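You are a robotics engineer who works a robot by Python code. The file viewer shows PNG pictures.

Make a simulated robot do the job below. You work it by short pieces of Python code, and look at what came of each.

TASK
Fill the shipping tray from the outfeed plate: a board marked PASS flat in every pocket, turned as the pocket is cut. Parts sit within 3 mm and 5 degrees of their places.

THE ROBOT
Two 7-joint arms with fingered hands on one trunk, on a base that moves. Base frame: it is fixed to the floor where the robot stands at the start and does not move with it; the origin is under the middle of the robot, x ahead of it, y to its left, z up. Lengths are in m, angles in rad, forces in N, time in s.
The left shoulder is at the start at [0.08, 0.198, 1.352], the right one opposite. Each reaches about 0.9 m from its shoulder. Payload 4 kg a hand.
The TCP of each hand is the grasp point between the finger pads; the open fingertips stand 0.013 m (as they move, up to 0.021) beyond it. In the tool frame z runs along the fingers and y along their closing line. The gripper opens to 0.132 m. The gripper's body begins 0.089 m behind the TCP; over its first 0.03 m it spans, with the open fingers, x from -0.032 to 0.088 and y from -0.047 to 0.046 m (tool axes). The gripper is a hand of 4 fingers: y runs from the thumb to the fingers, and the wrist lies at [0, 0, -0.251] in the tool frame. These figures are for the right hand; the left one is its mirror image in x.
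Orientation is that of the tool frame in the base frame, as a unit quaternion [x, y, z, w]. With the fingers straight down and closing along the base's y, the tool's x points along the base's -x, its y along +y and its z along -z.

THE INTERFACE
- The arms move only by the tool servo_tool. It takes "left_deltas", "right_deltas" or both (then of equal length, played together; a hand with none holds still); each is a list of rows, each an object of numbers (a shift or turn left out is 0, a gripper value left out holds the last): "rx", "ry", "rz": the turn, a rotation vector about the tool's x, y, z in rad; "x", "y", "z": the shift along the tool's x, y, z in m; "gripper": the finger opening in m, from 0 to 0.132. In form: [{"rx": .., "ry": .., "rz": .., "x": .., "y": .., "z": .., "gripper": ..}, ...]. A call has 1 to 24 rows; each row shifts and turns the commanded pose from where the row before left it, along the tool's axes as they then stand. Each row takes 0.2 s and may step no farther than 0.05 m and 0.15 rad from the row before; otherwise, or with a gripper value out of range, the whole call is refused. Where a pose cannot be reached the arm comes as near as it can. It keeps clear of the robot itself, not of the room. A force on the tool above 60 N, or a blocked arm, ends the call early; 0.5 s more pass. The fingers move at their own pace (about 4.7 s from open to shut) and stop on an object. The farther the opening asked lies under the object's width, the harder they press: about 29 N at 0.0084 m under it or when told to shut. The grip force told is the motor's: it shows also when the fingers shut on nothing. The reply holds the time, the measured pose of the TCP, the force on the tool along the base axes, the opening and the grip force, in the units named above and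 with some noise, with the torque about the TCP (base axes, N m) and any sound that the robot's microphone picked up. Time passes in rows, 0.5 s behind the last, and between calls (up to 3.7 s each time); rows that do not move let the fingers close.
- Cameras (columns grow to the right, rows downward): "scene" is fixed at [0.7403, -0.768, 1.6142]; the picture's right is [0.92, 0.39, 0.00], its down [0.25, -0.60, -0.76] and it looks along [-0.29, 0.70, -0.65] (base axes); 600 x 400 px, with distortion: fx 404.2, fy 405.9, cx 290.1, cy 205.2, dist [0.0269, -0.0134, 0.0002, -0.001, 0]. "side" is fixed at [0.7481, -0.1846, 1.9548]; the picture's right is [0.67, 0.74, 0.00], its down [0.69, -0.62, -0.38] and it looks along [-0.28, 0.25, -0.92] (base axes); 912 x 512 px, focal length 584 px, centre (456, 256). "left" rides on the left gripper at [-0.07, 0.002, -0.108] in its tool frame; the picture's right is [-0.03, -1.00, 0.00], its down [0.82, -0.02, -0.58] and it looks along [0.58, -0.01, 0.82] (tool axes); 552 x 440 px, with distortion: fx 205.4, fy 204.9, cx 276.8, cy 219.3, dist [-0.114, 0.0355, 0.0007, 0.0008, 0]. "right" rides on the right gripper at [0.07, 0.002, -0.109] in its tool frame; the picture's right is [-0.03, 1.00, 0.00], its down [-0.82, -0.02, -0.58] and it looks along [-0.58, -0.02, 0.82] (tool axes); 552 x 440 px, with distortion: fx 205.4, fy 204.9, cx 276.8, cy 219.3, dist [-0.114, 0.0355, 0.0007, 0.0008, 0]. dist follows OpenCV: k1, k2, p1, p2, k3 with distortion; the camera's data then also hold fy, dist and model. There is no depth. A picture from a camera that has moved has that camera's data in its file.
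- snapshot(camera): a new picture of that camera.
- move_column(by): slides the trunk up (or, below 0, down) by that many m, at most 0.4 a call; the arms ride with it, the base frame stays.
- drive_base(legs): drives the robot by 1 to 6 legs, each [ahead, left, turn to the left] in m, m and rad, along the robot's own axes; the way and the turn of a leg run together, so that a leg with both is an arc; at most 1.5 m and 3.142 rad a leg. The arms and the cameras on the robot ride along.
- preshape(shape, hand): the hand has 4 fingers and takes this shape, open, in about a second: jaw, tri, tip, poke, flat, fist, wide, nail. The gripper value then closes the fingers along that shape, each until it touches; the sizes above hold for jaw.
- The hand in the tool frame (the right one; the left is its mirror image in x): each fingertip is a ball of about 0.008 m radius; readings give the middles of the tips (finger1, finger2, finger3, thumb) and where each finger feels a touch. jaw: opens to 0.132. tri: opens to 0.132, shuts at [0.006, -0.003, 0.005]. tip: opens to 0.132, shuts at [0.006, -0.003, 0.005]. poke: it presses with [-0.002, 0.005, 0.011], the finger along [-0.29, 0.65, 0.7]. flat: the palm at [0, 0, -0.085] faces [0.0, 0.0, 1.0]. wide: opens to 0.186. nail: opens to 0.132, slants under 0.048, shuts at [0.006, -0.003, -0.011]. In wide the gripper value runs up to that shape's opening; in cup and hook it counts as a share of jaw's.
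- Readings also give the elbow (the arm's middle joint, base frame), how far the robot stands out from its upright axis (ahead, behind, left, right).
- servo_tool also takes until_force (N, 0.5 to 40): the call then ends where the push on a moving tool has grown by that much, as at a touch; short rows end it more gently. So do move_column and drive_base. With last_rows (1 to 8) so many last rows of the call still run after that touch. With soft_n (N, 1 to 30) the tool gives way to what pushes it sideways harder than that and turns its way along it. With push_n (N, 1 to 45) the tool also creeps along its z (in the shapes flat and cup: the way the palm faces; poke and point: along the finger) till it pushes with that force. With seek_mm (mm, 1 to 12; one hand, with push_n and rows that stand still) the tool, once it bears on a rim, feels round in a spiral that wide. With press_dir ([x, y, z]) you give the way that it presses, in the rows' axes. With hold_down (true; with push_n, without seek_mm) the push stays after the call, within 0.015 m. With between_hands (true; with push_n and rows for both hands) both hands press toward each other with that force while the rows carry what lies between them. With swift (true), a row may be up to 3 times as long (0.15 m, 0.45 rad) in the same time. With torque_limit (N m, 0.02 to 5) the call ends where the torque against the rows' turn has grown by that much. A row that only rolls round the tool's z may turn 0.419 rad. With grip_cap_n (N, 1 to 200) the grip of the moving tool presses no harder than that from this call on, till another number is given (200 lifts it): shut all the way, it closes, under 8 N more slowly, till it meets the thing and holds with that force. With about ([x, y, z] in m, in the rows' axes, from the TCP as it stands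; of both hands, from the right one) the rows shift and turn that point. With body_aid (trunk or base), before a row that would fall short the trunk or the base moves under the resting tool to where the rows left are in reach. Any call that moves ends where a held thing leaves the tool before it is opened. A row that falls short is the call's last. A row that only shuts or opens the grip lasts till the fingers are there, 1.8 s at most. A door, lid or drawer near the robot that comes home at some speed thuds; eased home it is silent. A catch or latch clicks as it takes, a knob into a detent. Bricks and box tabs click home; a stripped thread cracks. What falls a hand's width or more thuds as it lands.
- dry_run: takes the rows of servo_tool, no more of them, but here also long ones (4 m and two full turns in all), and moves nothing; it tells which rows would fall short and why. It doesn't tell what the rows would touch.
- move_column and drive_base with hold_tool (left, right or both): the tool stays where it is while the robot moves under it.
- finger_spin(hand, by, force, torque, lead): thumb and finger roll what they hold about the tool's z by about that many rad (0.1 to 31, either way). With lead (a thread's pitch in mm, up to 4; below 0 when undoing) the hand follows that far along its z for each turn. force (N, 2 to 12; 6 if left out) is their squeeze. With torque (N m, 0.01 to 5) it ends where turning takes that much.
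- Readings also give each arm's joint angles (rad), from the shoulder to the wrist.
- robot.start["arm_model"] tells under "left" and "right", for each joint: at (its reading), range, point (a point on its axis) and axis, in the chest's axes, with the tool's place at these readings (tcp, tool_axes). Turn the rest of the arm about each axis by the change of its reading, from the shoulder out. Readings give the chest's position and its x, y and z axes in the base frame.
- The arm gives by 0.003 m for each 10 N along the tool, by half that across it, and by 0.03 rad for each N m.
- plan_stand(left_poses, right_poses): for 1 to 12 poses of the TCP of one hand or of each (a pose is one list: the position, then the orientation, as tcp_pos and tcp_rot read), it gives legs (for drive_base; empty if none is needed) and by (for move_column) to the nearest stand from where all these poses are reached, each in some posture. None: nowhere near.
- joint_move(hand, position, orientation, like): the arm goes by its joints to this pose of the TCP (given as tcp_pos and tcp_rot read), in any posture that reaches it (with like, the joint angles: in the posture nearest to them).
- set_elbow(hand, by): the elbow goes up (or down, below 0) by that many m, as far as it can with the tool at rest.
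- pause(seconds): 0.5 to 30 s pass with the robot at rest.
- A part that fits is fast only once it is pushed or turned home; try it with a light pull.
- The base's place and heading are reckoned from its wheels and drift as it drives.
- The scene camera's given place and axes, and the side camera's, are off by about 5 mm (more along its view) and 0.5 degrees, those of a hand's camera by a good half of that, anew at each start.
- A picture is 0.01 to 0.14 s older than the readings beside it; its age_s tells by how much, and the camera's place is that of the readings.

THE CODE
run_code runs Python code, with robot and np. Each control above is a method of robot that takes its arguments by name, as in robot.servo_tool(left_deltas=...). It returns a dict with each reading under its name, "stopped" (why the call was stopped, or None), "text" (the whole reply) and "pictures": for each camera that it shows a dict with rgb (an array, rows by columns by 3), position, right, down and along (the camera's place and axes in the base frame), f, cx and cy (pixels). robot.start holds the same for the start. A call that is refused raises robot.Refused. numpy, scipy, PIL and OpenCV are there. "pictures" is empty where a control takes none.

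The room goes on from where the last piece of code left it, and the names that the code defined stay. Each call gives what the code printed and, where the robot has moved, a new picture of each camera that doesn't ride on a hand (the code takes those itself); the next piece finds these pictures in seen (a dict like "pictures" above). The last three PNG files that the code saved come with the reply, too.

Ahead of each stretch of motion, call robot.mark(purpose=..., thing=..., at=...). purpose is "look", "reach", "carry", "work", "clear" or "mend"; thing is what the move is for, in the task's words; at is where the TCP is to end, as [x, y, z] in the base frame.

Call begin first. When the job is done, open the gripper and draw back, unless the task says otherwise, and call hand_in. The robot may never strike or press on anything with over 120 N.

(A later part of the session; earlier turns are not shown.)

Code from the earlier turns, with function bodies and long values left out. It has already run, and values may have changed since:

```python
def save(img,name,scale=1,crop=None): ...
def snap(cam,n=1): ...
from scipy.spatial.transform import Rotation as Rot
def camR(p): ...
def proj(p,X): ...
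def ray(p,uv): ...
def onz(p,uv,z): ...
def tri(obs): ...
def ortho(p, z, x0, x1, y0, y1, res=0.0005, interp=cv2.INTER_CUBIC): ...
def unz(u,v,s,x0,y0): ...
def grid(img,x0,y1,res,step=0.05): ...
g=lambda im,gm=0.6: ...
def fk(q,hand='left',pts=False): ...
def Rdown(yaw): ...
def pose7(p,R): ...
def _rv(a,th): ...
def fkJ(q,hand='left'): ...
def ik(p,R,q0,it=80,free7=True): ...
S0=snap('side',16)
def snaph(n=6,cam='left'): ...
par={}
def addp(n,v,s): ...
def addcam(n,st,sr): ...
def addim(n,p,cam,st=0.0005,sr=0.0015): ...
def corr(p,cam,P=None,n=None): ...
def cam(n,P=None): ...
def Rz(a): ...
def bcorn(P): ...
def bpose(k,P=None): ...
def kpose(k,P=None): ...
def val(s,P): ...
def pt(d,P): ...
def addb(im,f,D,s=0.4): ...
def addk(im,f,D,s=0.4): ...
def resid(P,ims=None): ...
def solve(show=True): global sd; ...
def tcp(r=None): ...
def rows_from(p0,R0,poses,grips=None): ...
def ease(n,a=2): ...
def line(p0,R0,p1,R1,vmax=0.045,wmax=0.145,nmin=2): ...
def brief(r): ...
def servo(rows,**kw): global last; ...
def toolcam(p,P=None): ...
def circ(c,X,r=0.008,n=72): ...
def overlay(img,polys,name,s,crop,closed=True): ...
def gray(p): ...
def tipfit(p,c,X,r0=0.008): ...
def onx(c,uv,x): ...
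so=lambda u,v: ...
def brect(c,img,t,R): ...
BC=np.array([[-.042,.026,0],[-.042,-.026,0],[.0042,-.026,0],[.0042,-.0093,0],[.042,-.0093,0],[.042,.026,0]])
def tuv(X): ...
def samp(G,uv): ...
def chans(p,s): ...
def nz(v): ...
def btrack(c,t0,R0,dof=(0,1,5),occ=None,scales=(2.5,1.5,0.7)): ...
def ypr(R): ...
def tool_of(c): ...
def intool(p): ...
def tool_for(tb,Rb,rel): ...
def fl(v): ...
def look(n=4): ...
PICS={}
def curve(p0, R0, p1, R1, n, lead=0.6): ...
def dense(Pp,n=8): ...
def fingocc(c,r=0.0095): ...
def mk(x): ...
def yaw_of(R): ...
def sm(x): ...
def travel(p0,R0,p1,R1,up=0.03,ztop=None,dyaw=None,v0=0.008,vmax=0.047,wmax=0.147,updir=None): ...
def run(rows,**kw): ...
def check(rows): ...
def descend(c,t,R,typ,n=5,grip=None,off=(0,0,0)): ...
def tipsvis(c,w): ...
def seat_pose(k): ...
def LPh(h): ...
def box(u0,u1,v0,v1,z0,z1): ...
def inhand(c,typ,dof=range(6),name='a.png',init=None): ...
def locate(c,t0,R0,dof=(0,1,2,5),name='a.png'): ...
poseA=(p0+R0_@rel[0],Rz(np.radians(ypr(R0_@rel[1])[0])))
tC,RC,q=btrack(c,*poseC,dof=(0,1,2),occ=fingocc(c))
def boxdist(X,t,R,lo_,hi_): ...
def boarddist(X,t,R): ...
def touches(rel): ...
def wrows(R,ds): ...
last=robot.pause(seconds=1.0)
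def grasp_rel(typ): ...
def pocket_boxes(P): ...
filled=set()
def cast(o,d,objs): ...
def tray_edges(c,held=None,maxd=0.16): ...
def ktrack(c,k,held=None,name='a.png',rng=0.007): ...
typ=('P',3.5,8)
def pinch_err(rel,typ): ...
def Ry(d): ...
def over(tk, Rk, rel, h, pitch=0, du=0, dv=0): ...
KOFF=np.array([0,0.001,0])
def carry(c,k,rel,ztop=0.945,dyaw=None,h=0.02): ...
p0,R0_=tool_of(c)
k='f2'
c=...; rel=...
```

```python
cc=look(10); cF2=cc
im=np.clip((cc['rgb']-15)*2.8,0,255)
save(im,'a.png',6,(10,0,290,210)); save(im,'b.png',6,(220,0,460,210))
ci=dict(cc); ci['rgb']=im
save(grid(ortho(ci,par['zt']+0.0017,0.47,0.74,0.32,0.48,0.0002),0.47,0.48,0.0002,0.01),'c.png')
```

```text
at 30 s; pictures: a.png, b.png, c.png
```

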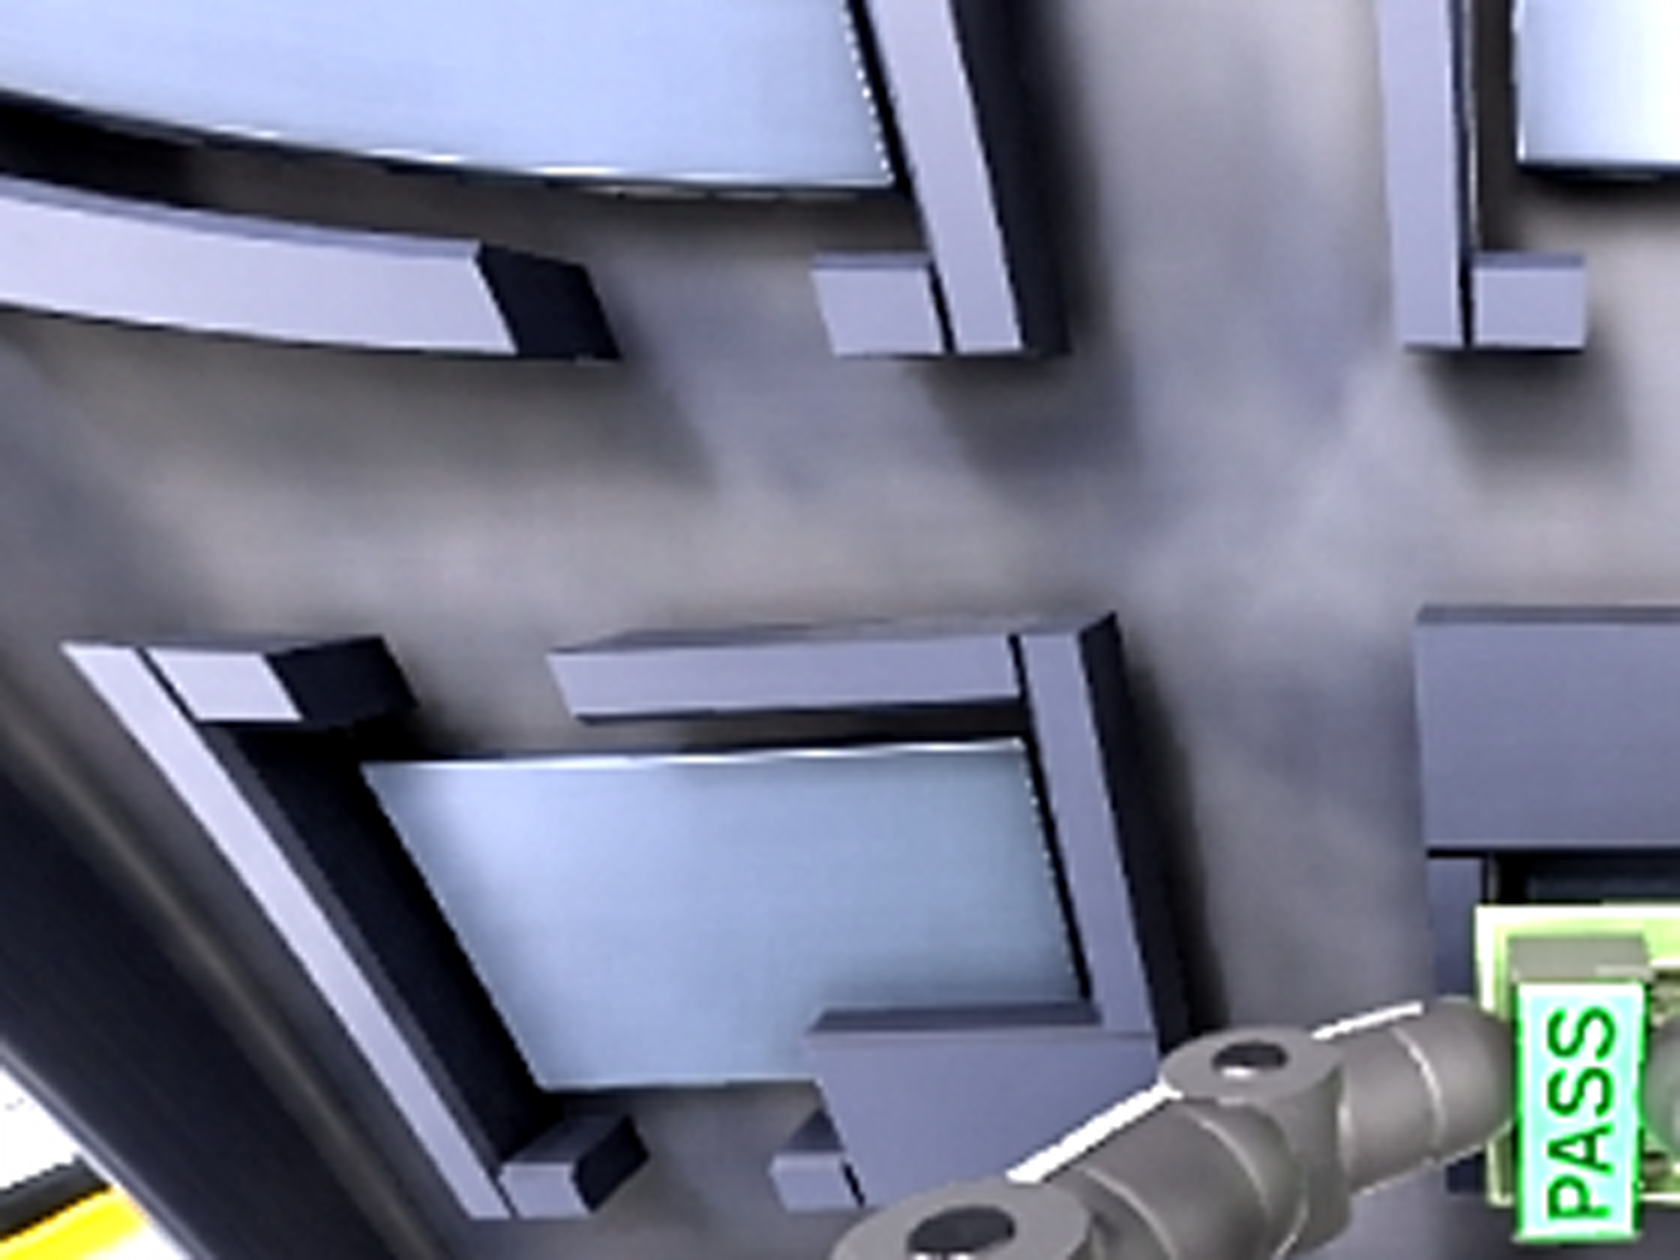

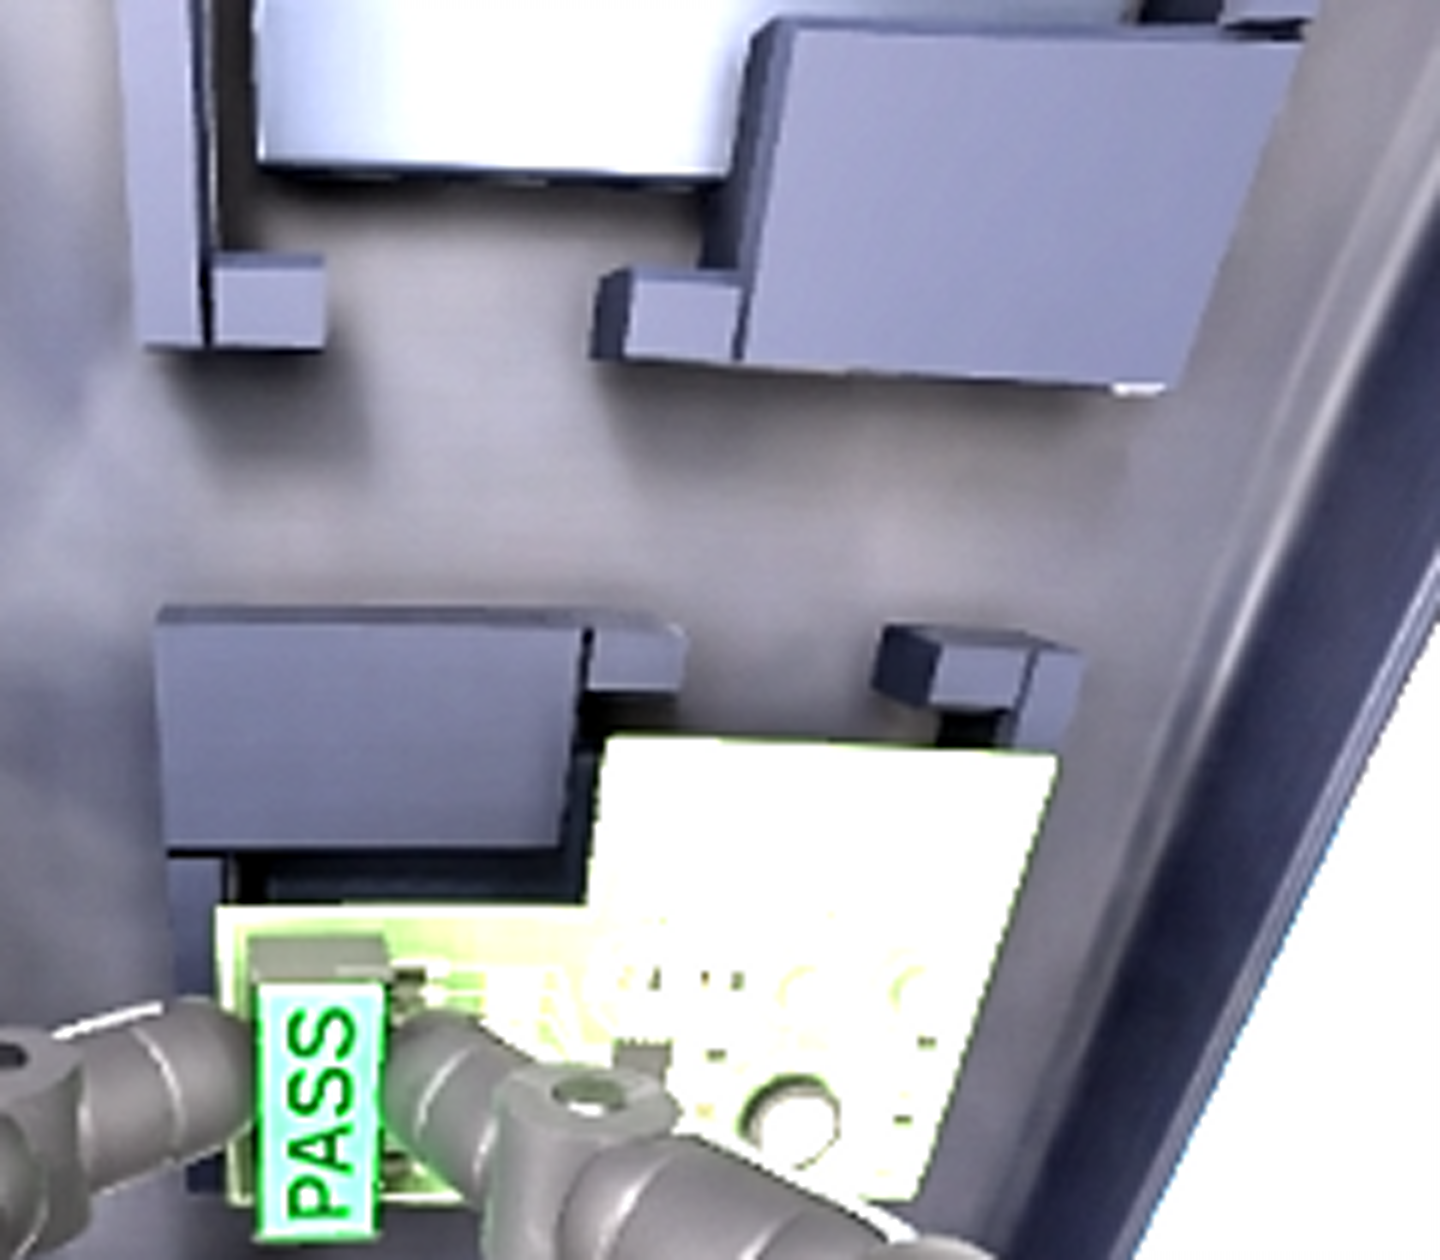

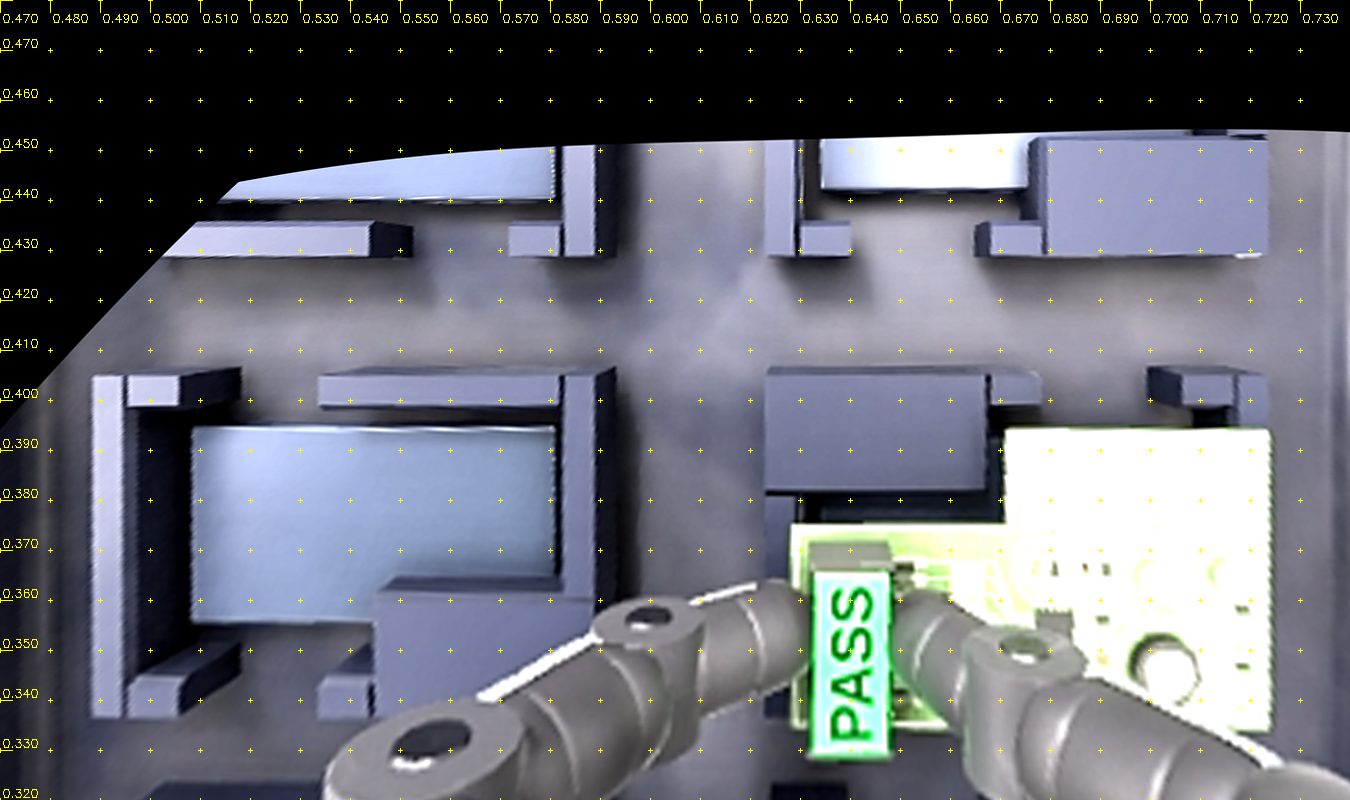

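```python
par.update(ao=0.0503,ai=0.0441,bi=0.0282,bo=0.0342,ku=0.0063,kv=-0.0113,px=0.1343,py=0.0922,g0=-0.0331,g1=-0.0051)
def nails(st=None):
    out=[]
    for X in (st or last)['left_fingertips']:
        out+= [[np.sign(X[0])*0.0182+dx,X[1]+np.sign(X[1])*0.0015,X[2]+0.0093] for dx in(-.0055,.0055)]
    return np.array(out)
def status(c,tk,Rk,rel):
    p,R=tool_of(c); top=par['zt']-par['zs']-0.0016
    X=((BC@rel[1].T+rel[0])@R.T+p-tk)@Rk-[0,0,top]; N=(nails()@R.T+p-tk)@Rk-[0,0,top]
    print('corner offsets from place (u,v) and height over wall top, mm\n',((X-BC)*1000).round(1).T,'\n nails z',(N[:,2]*1000).round(1))
def hfinal(tk,Rk,rel,pitch):
    p,R=over(tk,Rk,rel,0,pitch); N=(nails()@R.T+p-tk)@Rk-[0,0,par['zt']-par['zs']-0.0016]
    N=N[(N[:,0]>0.04)&(np.abs(N[:,1])<0.036)|((N[:,1]<-0.009)&(N[:,1]>-0.036))]
    return -N[:,2].min()
tk,Rk=ktrack(cc,k,rel,name=None); status(cc,tk,Rk,rel)
PITCH=-3.5
hf=hfinal(tk,Rk,rel,PITCH); print('hf',hf)
p0,R0_=tool_of(cc); p1,R1=over(tk,Rk,rel,hf+0.003,PITCH)
servo(rows_from(p0,R0_,curve(p0,R0_,p1,R1,4,lead=0.8)))
c=look(6); rel=inhand(c,typ,init=rel,name=None); tk,Rk=ktrack(c,k,rel); status(c,tk,Rk,rel)
```

```text
pocket f2 shift mm [1.3854 0.3662 2.1759] turn deg [ 0.0281 -0.1295 -0.0414] n 285 / 383 res px 0.20
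corner offsets from place (u,v) and height over wall top, mm
 [[ 2.2  2.1  2.1  2.2  2.2  2.2]
 [-0.8 -0.8 -0.9 -0.9 -1.  -1. ]
 [16.5 16.1 16.6 16.8 17.2 17.5]] 
 nails z [14.6 15.2 19.4 20.  20.  20.6 17.6 18.2]
hf 0.0024386298192922698
t 31.8 stop None 
 pos [0.6422, 0.3458, 0.9066] rot [-0.703, 0.711, -0.018, -0.007] F [0.3, 0.4, -0.5] T [0.0, 0.03, -0.01] w 0.0072 g 3.7 
 tips [[-0.0181, 0.0134, 0.0064], [0.0177, 0.0073, 0.0039], [0.0184, -0.0068, 0.0042], [-0.0177, -0.0125, 0.005]] 
 q [0.4, -0.271, 1.121, 1.014, 2.29, 2.375, -1.292] chest [0.1828, -0.0007, 1.3513]
  {'left_touch': [[-0.019, 0.0075, 0.0072], None, None, [-0.0194, -0.0068, 0.006]], "left joints allow a turn about the tool's z of": [1.92, -4.538]}
board off nominal at pinch (u,v,up) mm [-0.0381 -0.2031 -1.1365] ypr [0.5162 4.2717 0.932 ] ncc 0.888
pocket f2 shift mm [ 1.2026 -0.0065  2.1538] turn deg [ 0.0702 -0.1419  0.0217] n 280 / 425 res px 0.21
corner offsets from place (u,v) and height over wall top, mm
 [[-0.7 -0.8 -0.9 -0.8 -0.9 -0.8]
 [ 0.2  0.2  0.1  0.1  0.   0. ]
 [ 0.6  1.1  3.6  3.4  5.5  5.2]] 
 nails z [3.  3.4 6.9 7.3 6.7 7.1 4.7 5.1]
at 32 s; pictures: scene, side, a.png
```

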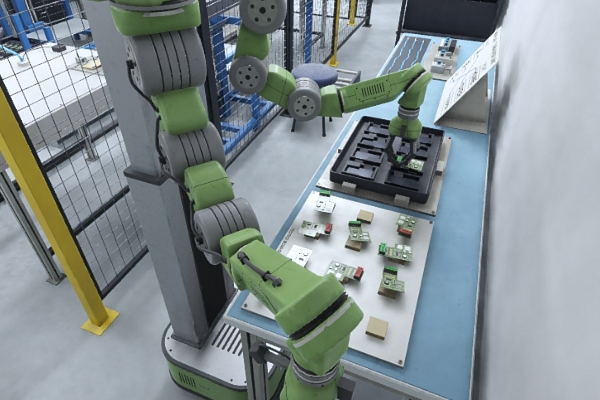

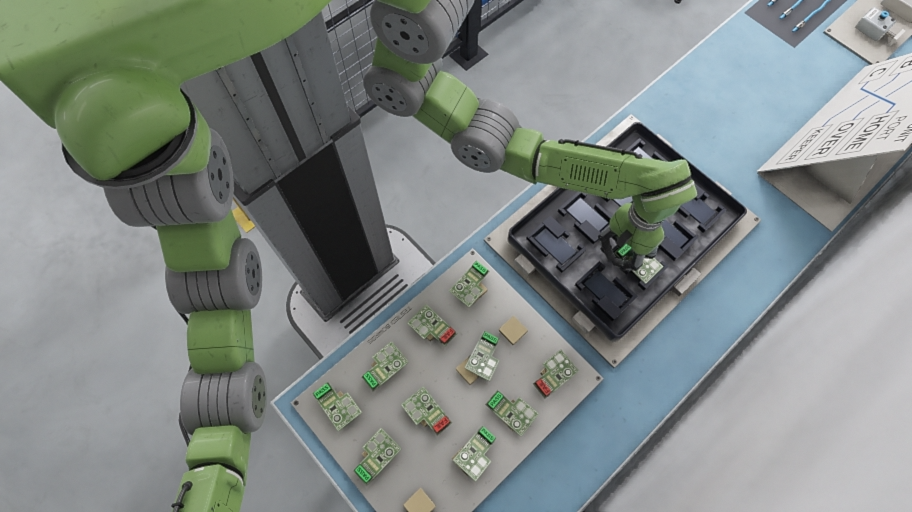

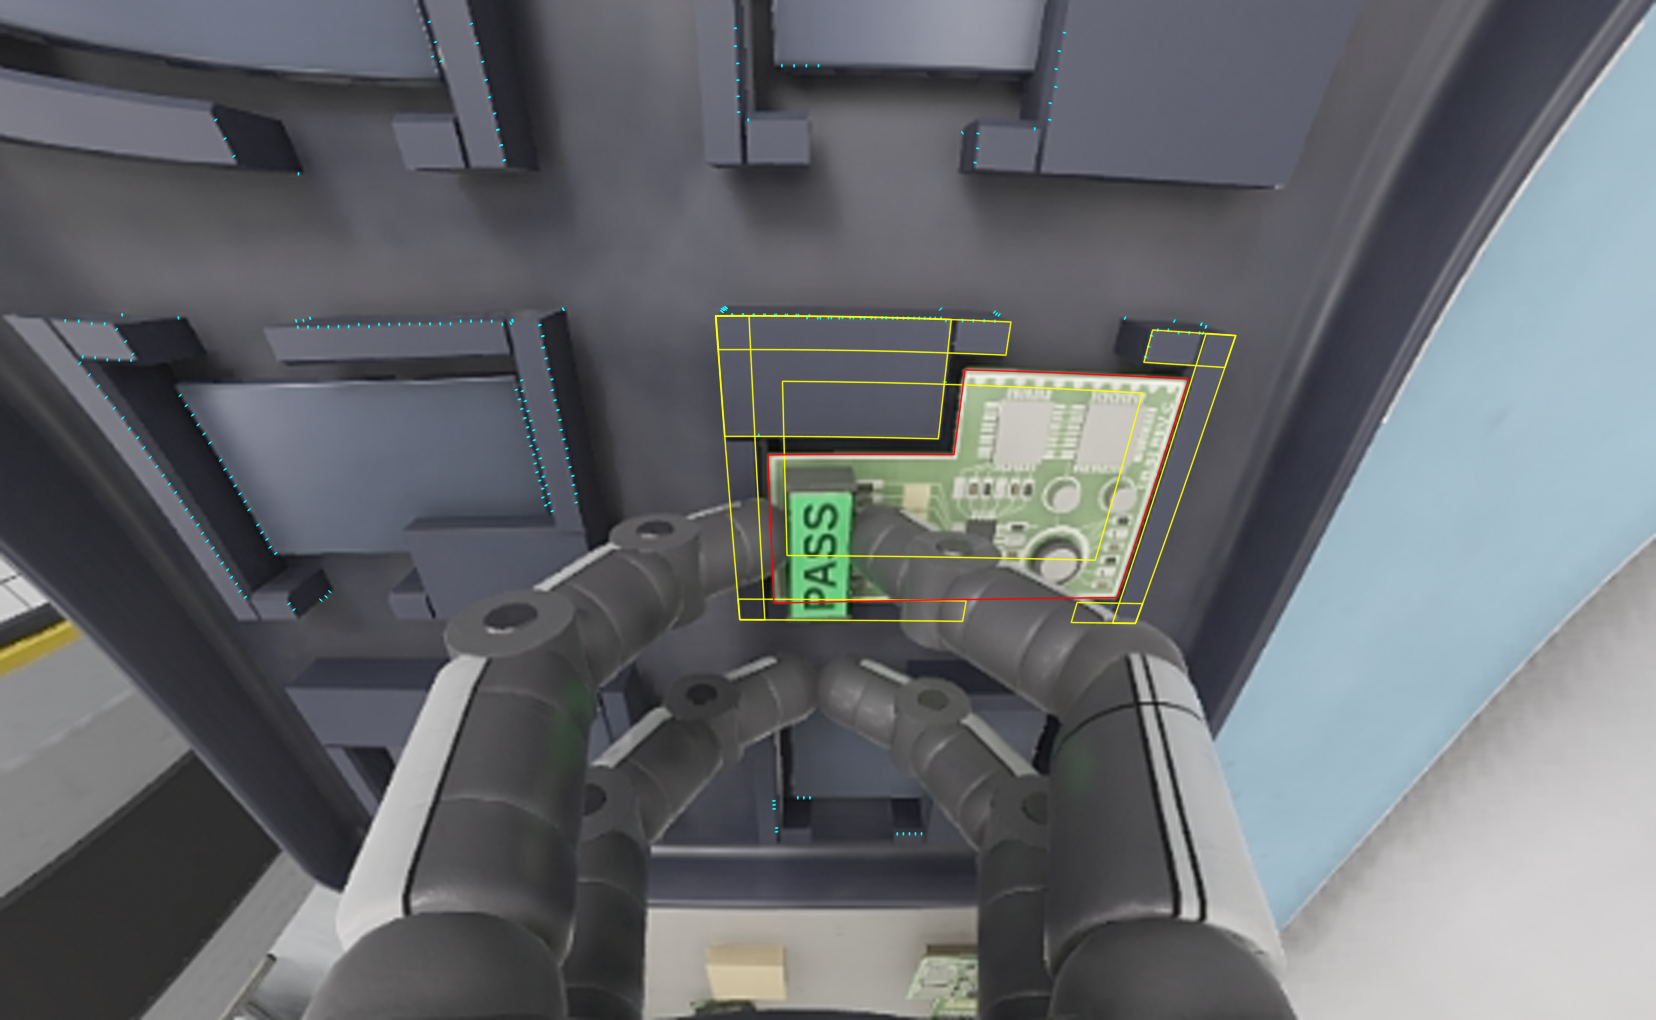

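```python
def seated(c,k,tk,Rk,name='b.png'):
    t,R,q=btrack(c,tk,Rk,dof=range(6),occ=fingocc(c))
    print('seated',k,'off (u,v,up) mm',Rk.T@(t-tk)*1000,'ypr',ypr(Rk.T@R),'ncc %.2f'%q)
    if name: overlay(g(c['rgb'],0.75),[(proj(c,dense(BC)@R.T+t),(255,0,0))],name,4,(100,70,460,300))
    p,Rt=tool_of(c); return Rt.T@(t-p),Rt.T@R
def release(c,k,tk,Rk,rel,pitch=-4.5):
    p0,R0=tool_of(c); p1,R1=over(tk,Rk,rel,hfinal(tk,Rk,rel,pitch),pitch)
    cur=Rk.T@(p0+R0@(rel[0]+rel[1]@[0.042,0,0])-tk)-[0.042,0,0]
    p1=p1+Rk@[np.clip(cur[0],-0.0005,0.0005),np.clip(cur[1],-0.0005,0.0005),0]
    r=servo(rows_from(p0,R0,line(p0,R0,p1,R1))+[{'gripper':0.024}])
    return r
release(c,k,tk,Rk,rel)
c=look(6); filled.add(k); tk,Rk=ktrack(c,k,name=None); seated(c,k,tk,Rk);
```

```text
t 33.6 stop None 
 pos [0.641, 0.3466, 0.9056] rot [-0.703, 0.711, -0.01, -0.022] F [0.0, -0.4, -0.9] T [-0.01, 0.03, -0.02] w 0.0218 g 0.0 
 tips [[-0.0179, 0.0199, 0.0051], [0.0183, 0.0206, 0.005], [0.0173, -0.0192, 0.0046], [-0.0177, -0.0188, 0.0066]] 
 q [0.4, -0.244, 1.122, 0.969, 2.269, 2.4, -1.309] chest [0.1829, -0.0007, 1.3513]
  {"left joints allow a turn about the tool's z of": [1.92, -4.538]}
pocket f2 shift mm [-0.0217 -0.0062  0.4513] turn deg [ 0.1017  0.2359 -0.0404] n 322 / 466 res px 0.31
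seated f2 off (u,v,up) mm [-0.8573  0.0292  4.5256] ypr [-0.1236  0.4062 -0.0814] ncc 0.87
at 34 s; pictures: scene, side, b.png
```

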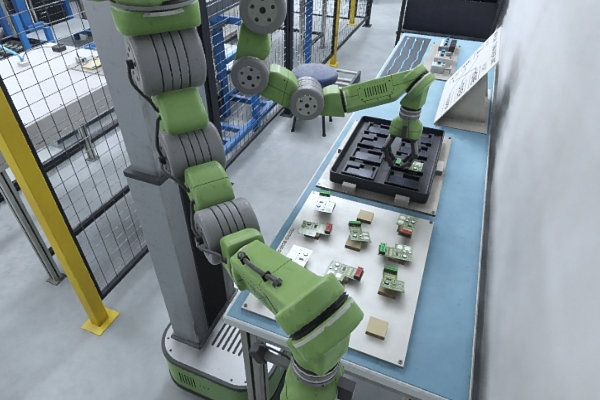

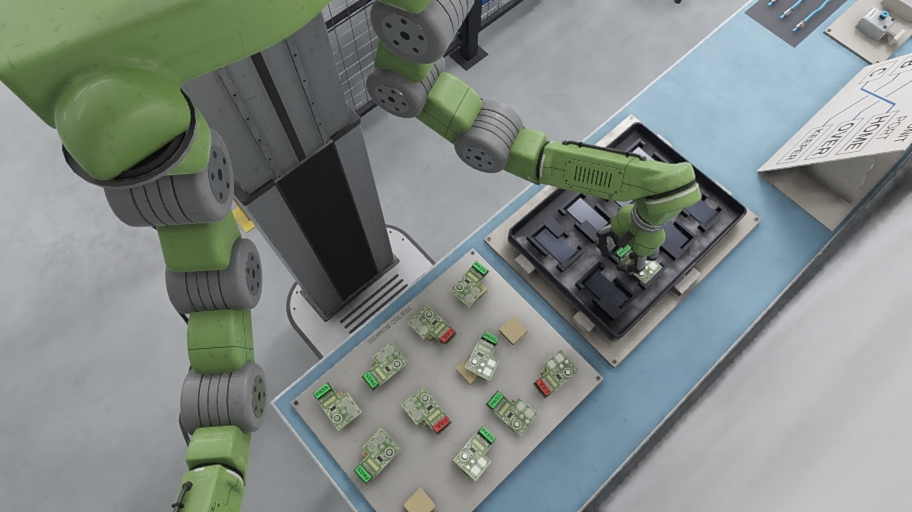

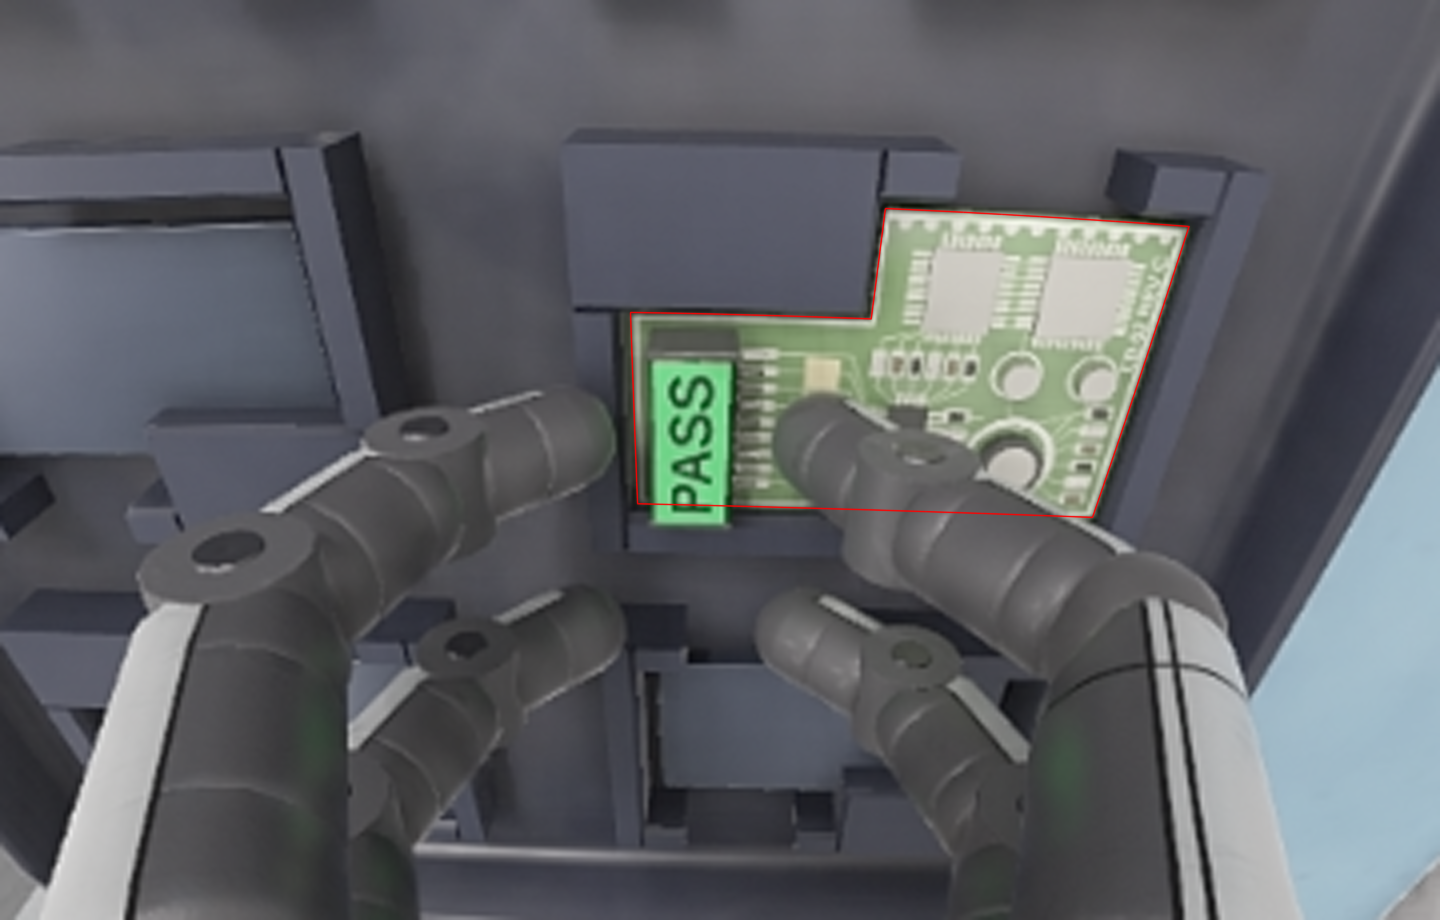

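```python
print('pad corner of C',tri([(cam('L2'),unz(756,226,6,170,75)),(cam('L1'),unz(948,262,6,270,30))]),par['zb'])
# seat height from the close picture
cq=cF2; o=lambda u,v:unz(u,v,6,10,0)
for z in(0.876,0.878,0.880,0.882):
    X=onz(cq,[o(360,765),o(1022,738),o(541,1090),o(892,186),o(1519,165)],z); print(z,X[:,:2].ravel(),'centre x',(X[0,0]+X[1,0])/2,'centre y',(X[0,1]+X[2,1])/2)
X=onz(cq,[o(61,643),o(1078,631),o(472,1218)],0.8855); print('walls',(X[0,0]+X[1,0])/2,(X[0,1]+X[2,1])/2)
Cc=snap('scene',8); save(g(Cc['rgb']),'a.png',12,(370,130,450,190))
cc=look(8); save(np.clip((cc['rgb']-10)*2.2,0,255),'b.png',8,(230,95,425,220))
save(g(PICS['L11']['rgb']),'c.png',3)
```

```text
pad corner of C (array([0.6246, 0.002 , 0.866 ]), [array([0.5, 0.1]), array([-0.2,  0.5])]) 0.871422477122813
0.876 [0.4999 0.3925 0.5772 0.3928 0.4996 0.3508 0.577  0.4414 0.6343 0.4433] centre x 0.5385824341811883 centre y 0.3716498477560548
0.878 [0.5017 0.393  0.578  0.3932 0.5014 0.3518 0.5777 0.4412 0.6343 0.443 ] centre x 0.5398719116123118 centre y 0.3723653885083712
0.88 [0.5036 0.3934 0.5788 0.3937 0.5032 0.3528 0.5785 0.441  0.6343 0.4428] centre x 0.5411613890434352 centre y 0.3730809292606876
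0.882 [0.5054 0.3938 0.5795 0.3941 0.505  0.3538 0.5793 0.4407 0.6343 0.4425] centre x 0.5424508664745588 centre y 0.373796470013004
walls 0.5388369072521648 0.3707934250527463
at 34 s; pictures: a.png, b.png, c.png
```

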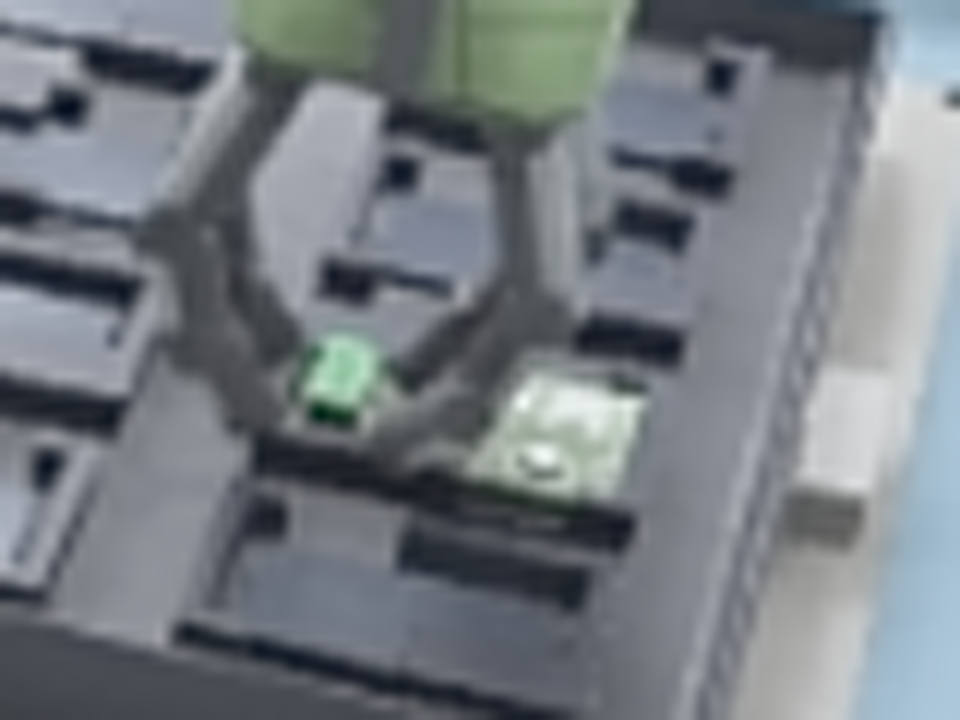

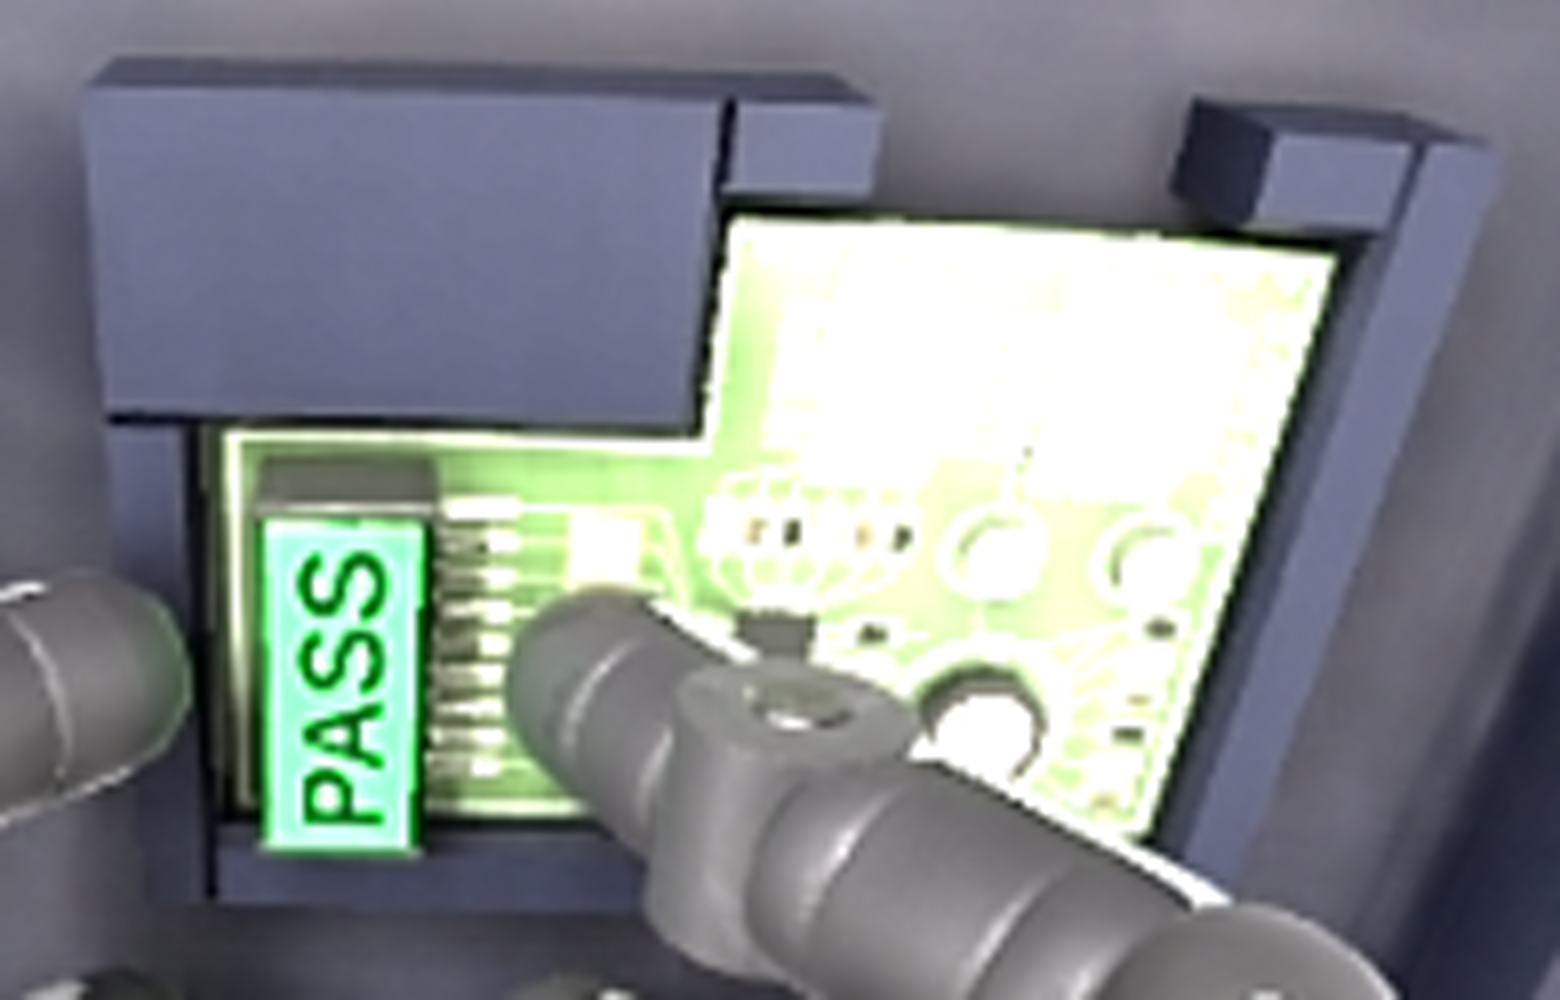

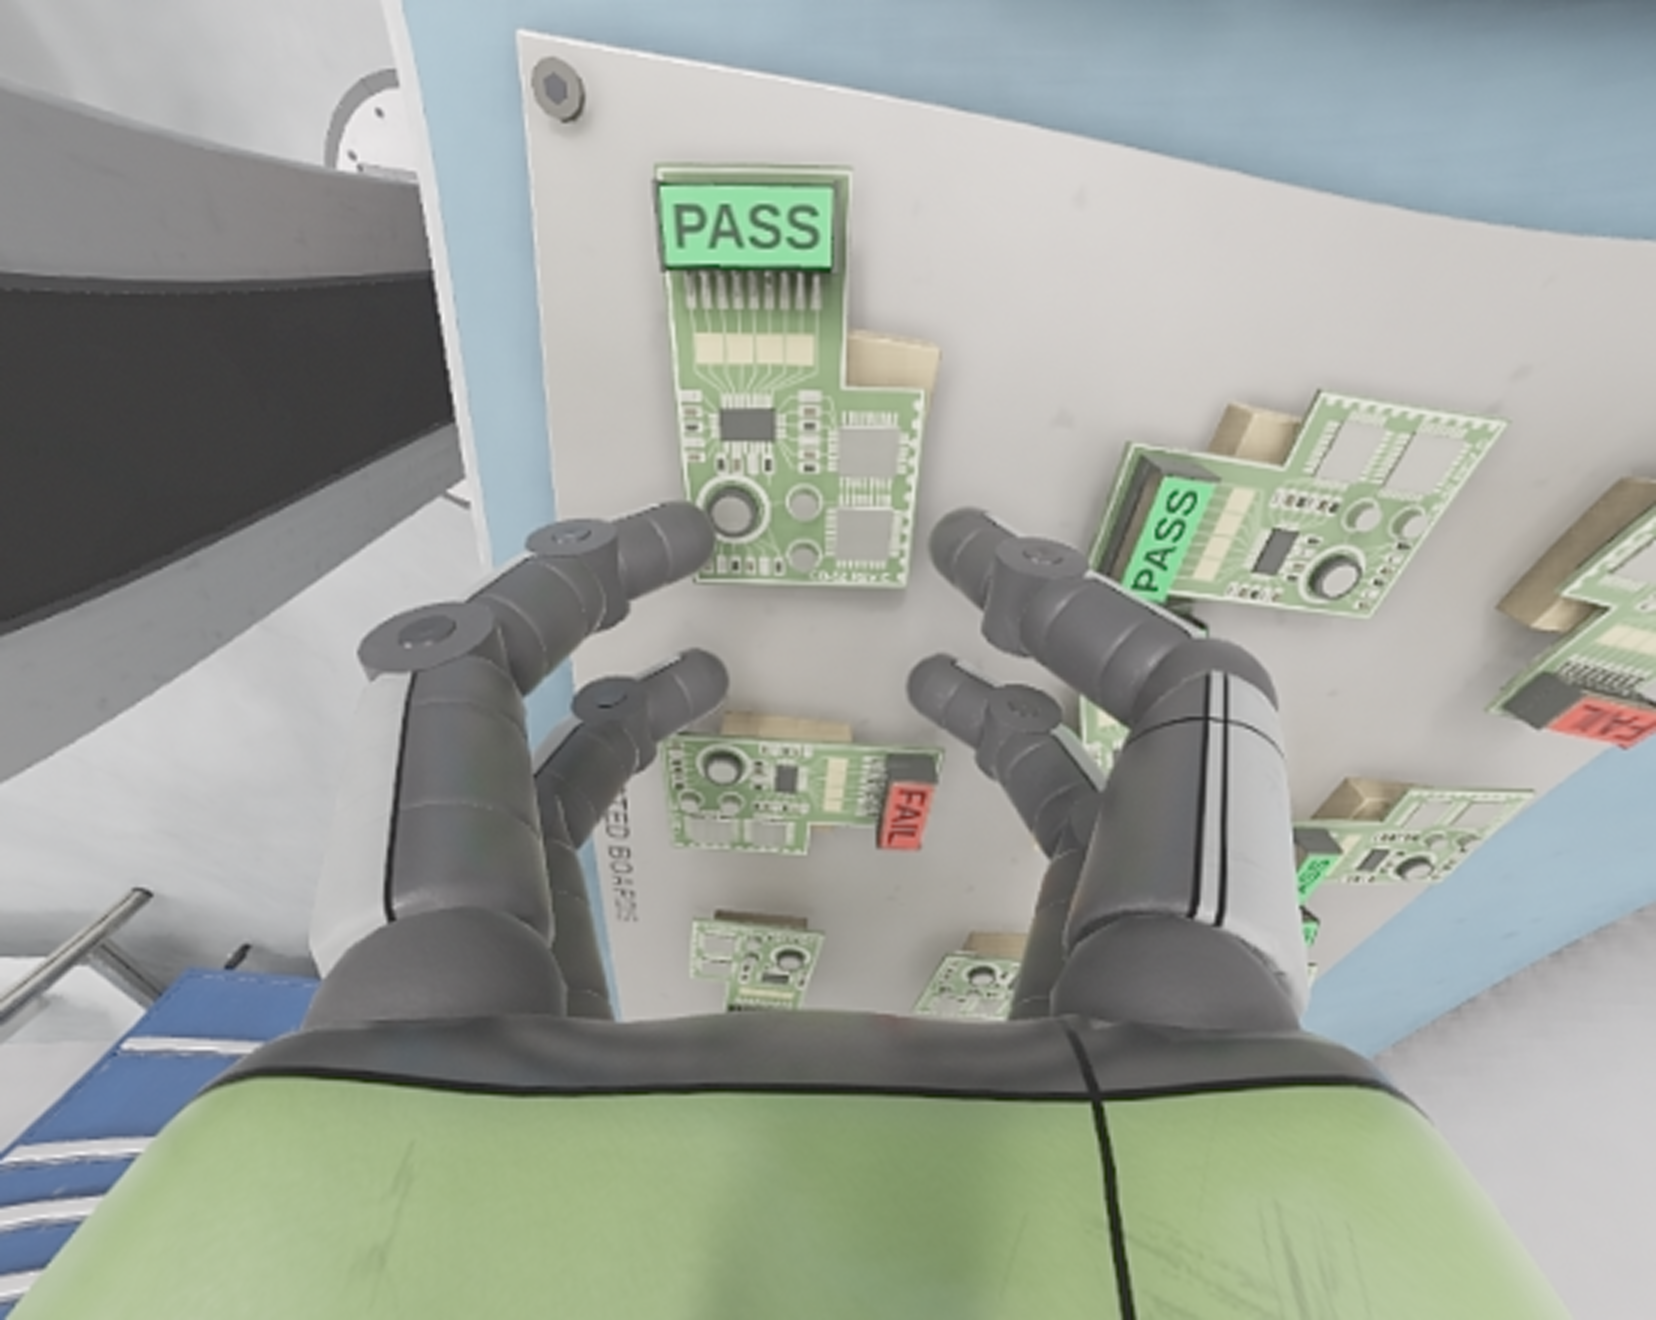

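```python
POS={k_:bpose(k_) for k_ in 'DEFGH'}; POS['A']=poseA; POS['C']=(tC,RC)
cS=cam('S0')
for n_,(x,y,a) in {'X1':(0.712,0.091,265),'X2':(0.494,-0.019,4),'X3':(0.607,-0.132,-3)}.items():
    t0=onz(cS,proj(S0,[x,y,0.865]),par['zb'])[0]; t,R,q=btrack(cS,t0,Rz(np.radians(a)),scales=(0.7,)); POS[n_]=(t,R); print(n_,t,ypr(R),q)
FAIL0={k_:POS[k_] for k_ in('X1','X2','X3')}
def handpts(ws=(0.026,0.01,0.0)):
    out=[]
    for w in ws:
        y=w/2+0.008
        for sx in(-1,1):
            for sy in(-1,1):
                out+=[([0.0182*sx+dx,sy*(y+0.0015),0.0143],0) for dx in(-.0055,.0055)]+[([0.0182*sx,sy*y,0.005],0.008),([0.0182*sx,sy*(y+0.016),-0.010],0.011)]
    return np.array([o[0] for o in out]),np.array([o[1] for o in out])
def clearance(b,typ,pose=None):
    p,R=tool_for(*(pose or POS[b]),grasp_rel(typ)); X,r=handpts(); X=X@R.T+p
    d={k_:round(float((boarddist(X,*v)-r).min()),4) for k_,v in POS.items() if k_!=b}
    print('clear',{k_:v for k_,v in d.items() if v<0.03},'plate',round(float((X[:,2]-r).min()-0.855),4)); return min(d.values())
def goto_board(c,b,typ,ztop=0.945,h=0.028,dyaw=None,doit=True):
    clearance(b,typ); p0,R0=tool_of(c); pg,R1=tool_for(*POS[b],grasp_rel(typ)); p1=pg+POS[b][1][:,2]*h
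    ps=travel(p0,R0,p1,R1,up=0.018,ztop=ztop,dyaw=dyaw); rows=rows_from(p0,R0,ps); rows[2]['gripper']=0.027; print(len(rows),'rows')
    if check(rows_from(p0,R0,ps+[(pg,R1)])) and doit:
        robot.mark(purpose='reach',thing='next PASS board, by its connector',at=fl(pg)); run(rows); return True
b,typ='D',('P',1,8)
if goto_board(cc,b,typ):
    c=look(); t,R,q=locate(c,*POS[b])
```

```text
X1 [0.7138 0.0887 0.8714] [-94.9232   0.       0.    ] 0.6442691
X2 [ 0.499  -0.0199  0.8714] [3.6866 0.     0.    ] 0.6449466
X3 [ 0.6108 -0.1323  0.8714] [-3.1918  0.      0.    ] 0.6614262
clear {'F': 0.0092, 'C': 0.0101} plate 0.0121
12 rows
t 36.5 stop None 
 pos [0.68, -0.0415, 0.9151] rot [0.748, -0.66, 0.053, -0.046] F [0.8, -0.6, 0.1] T [-0.01, 0.04, 0.01] w 0.0254 g 0.1 
 tips [[-0.0179, 0.0213, 0.0049], [0.0183, 0.0222, 0.0038], [0.0181, -0.0221, 0.0037], [-0.0182, -0.0204, 0.006]] 
 q [-0.557, 0.033, 0.754, 1.147, 2.241, 2.276, -0.166] chest [0.184, -0.0027, 1.3507]
  {"left joints allow a turn about the tool's z of": [2.967, -3.316]}
board [ 1.9766  2.4048 -0.1339] [-173.2265    0.        0.    ] ncc 0.9281391
at 36 s; pictures: scene, side, a.png
```

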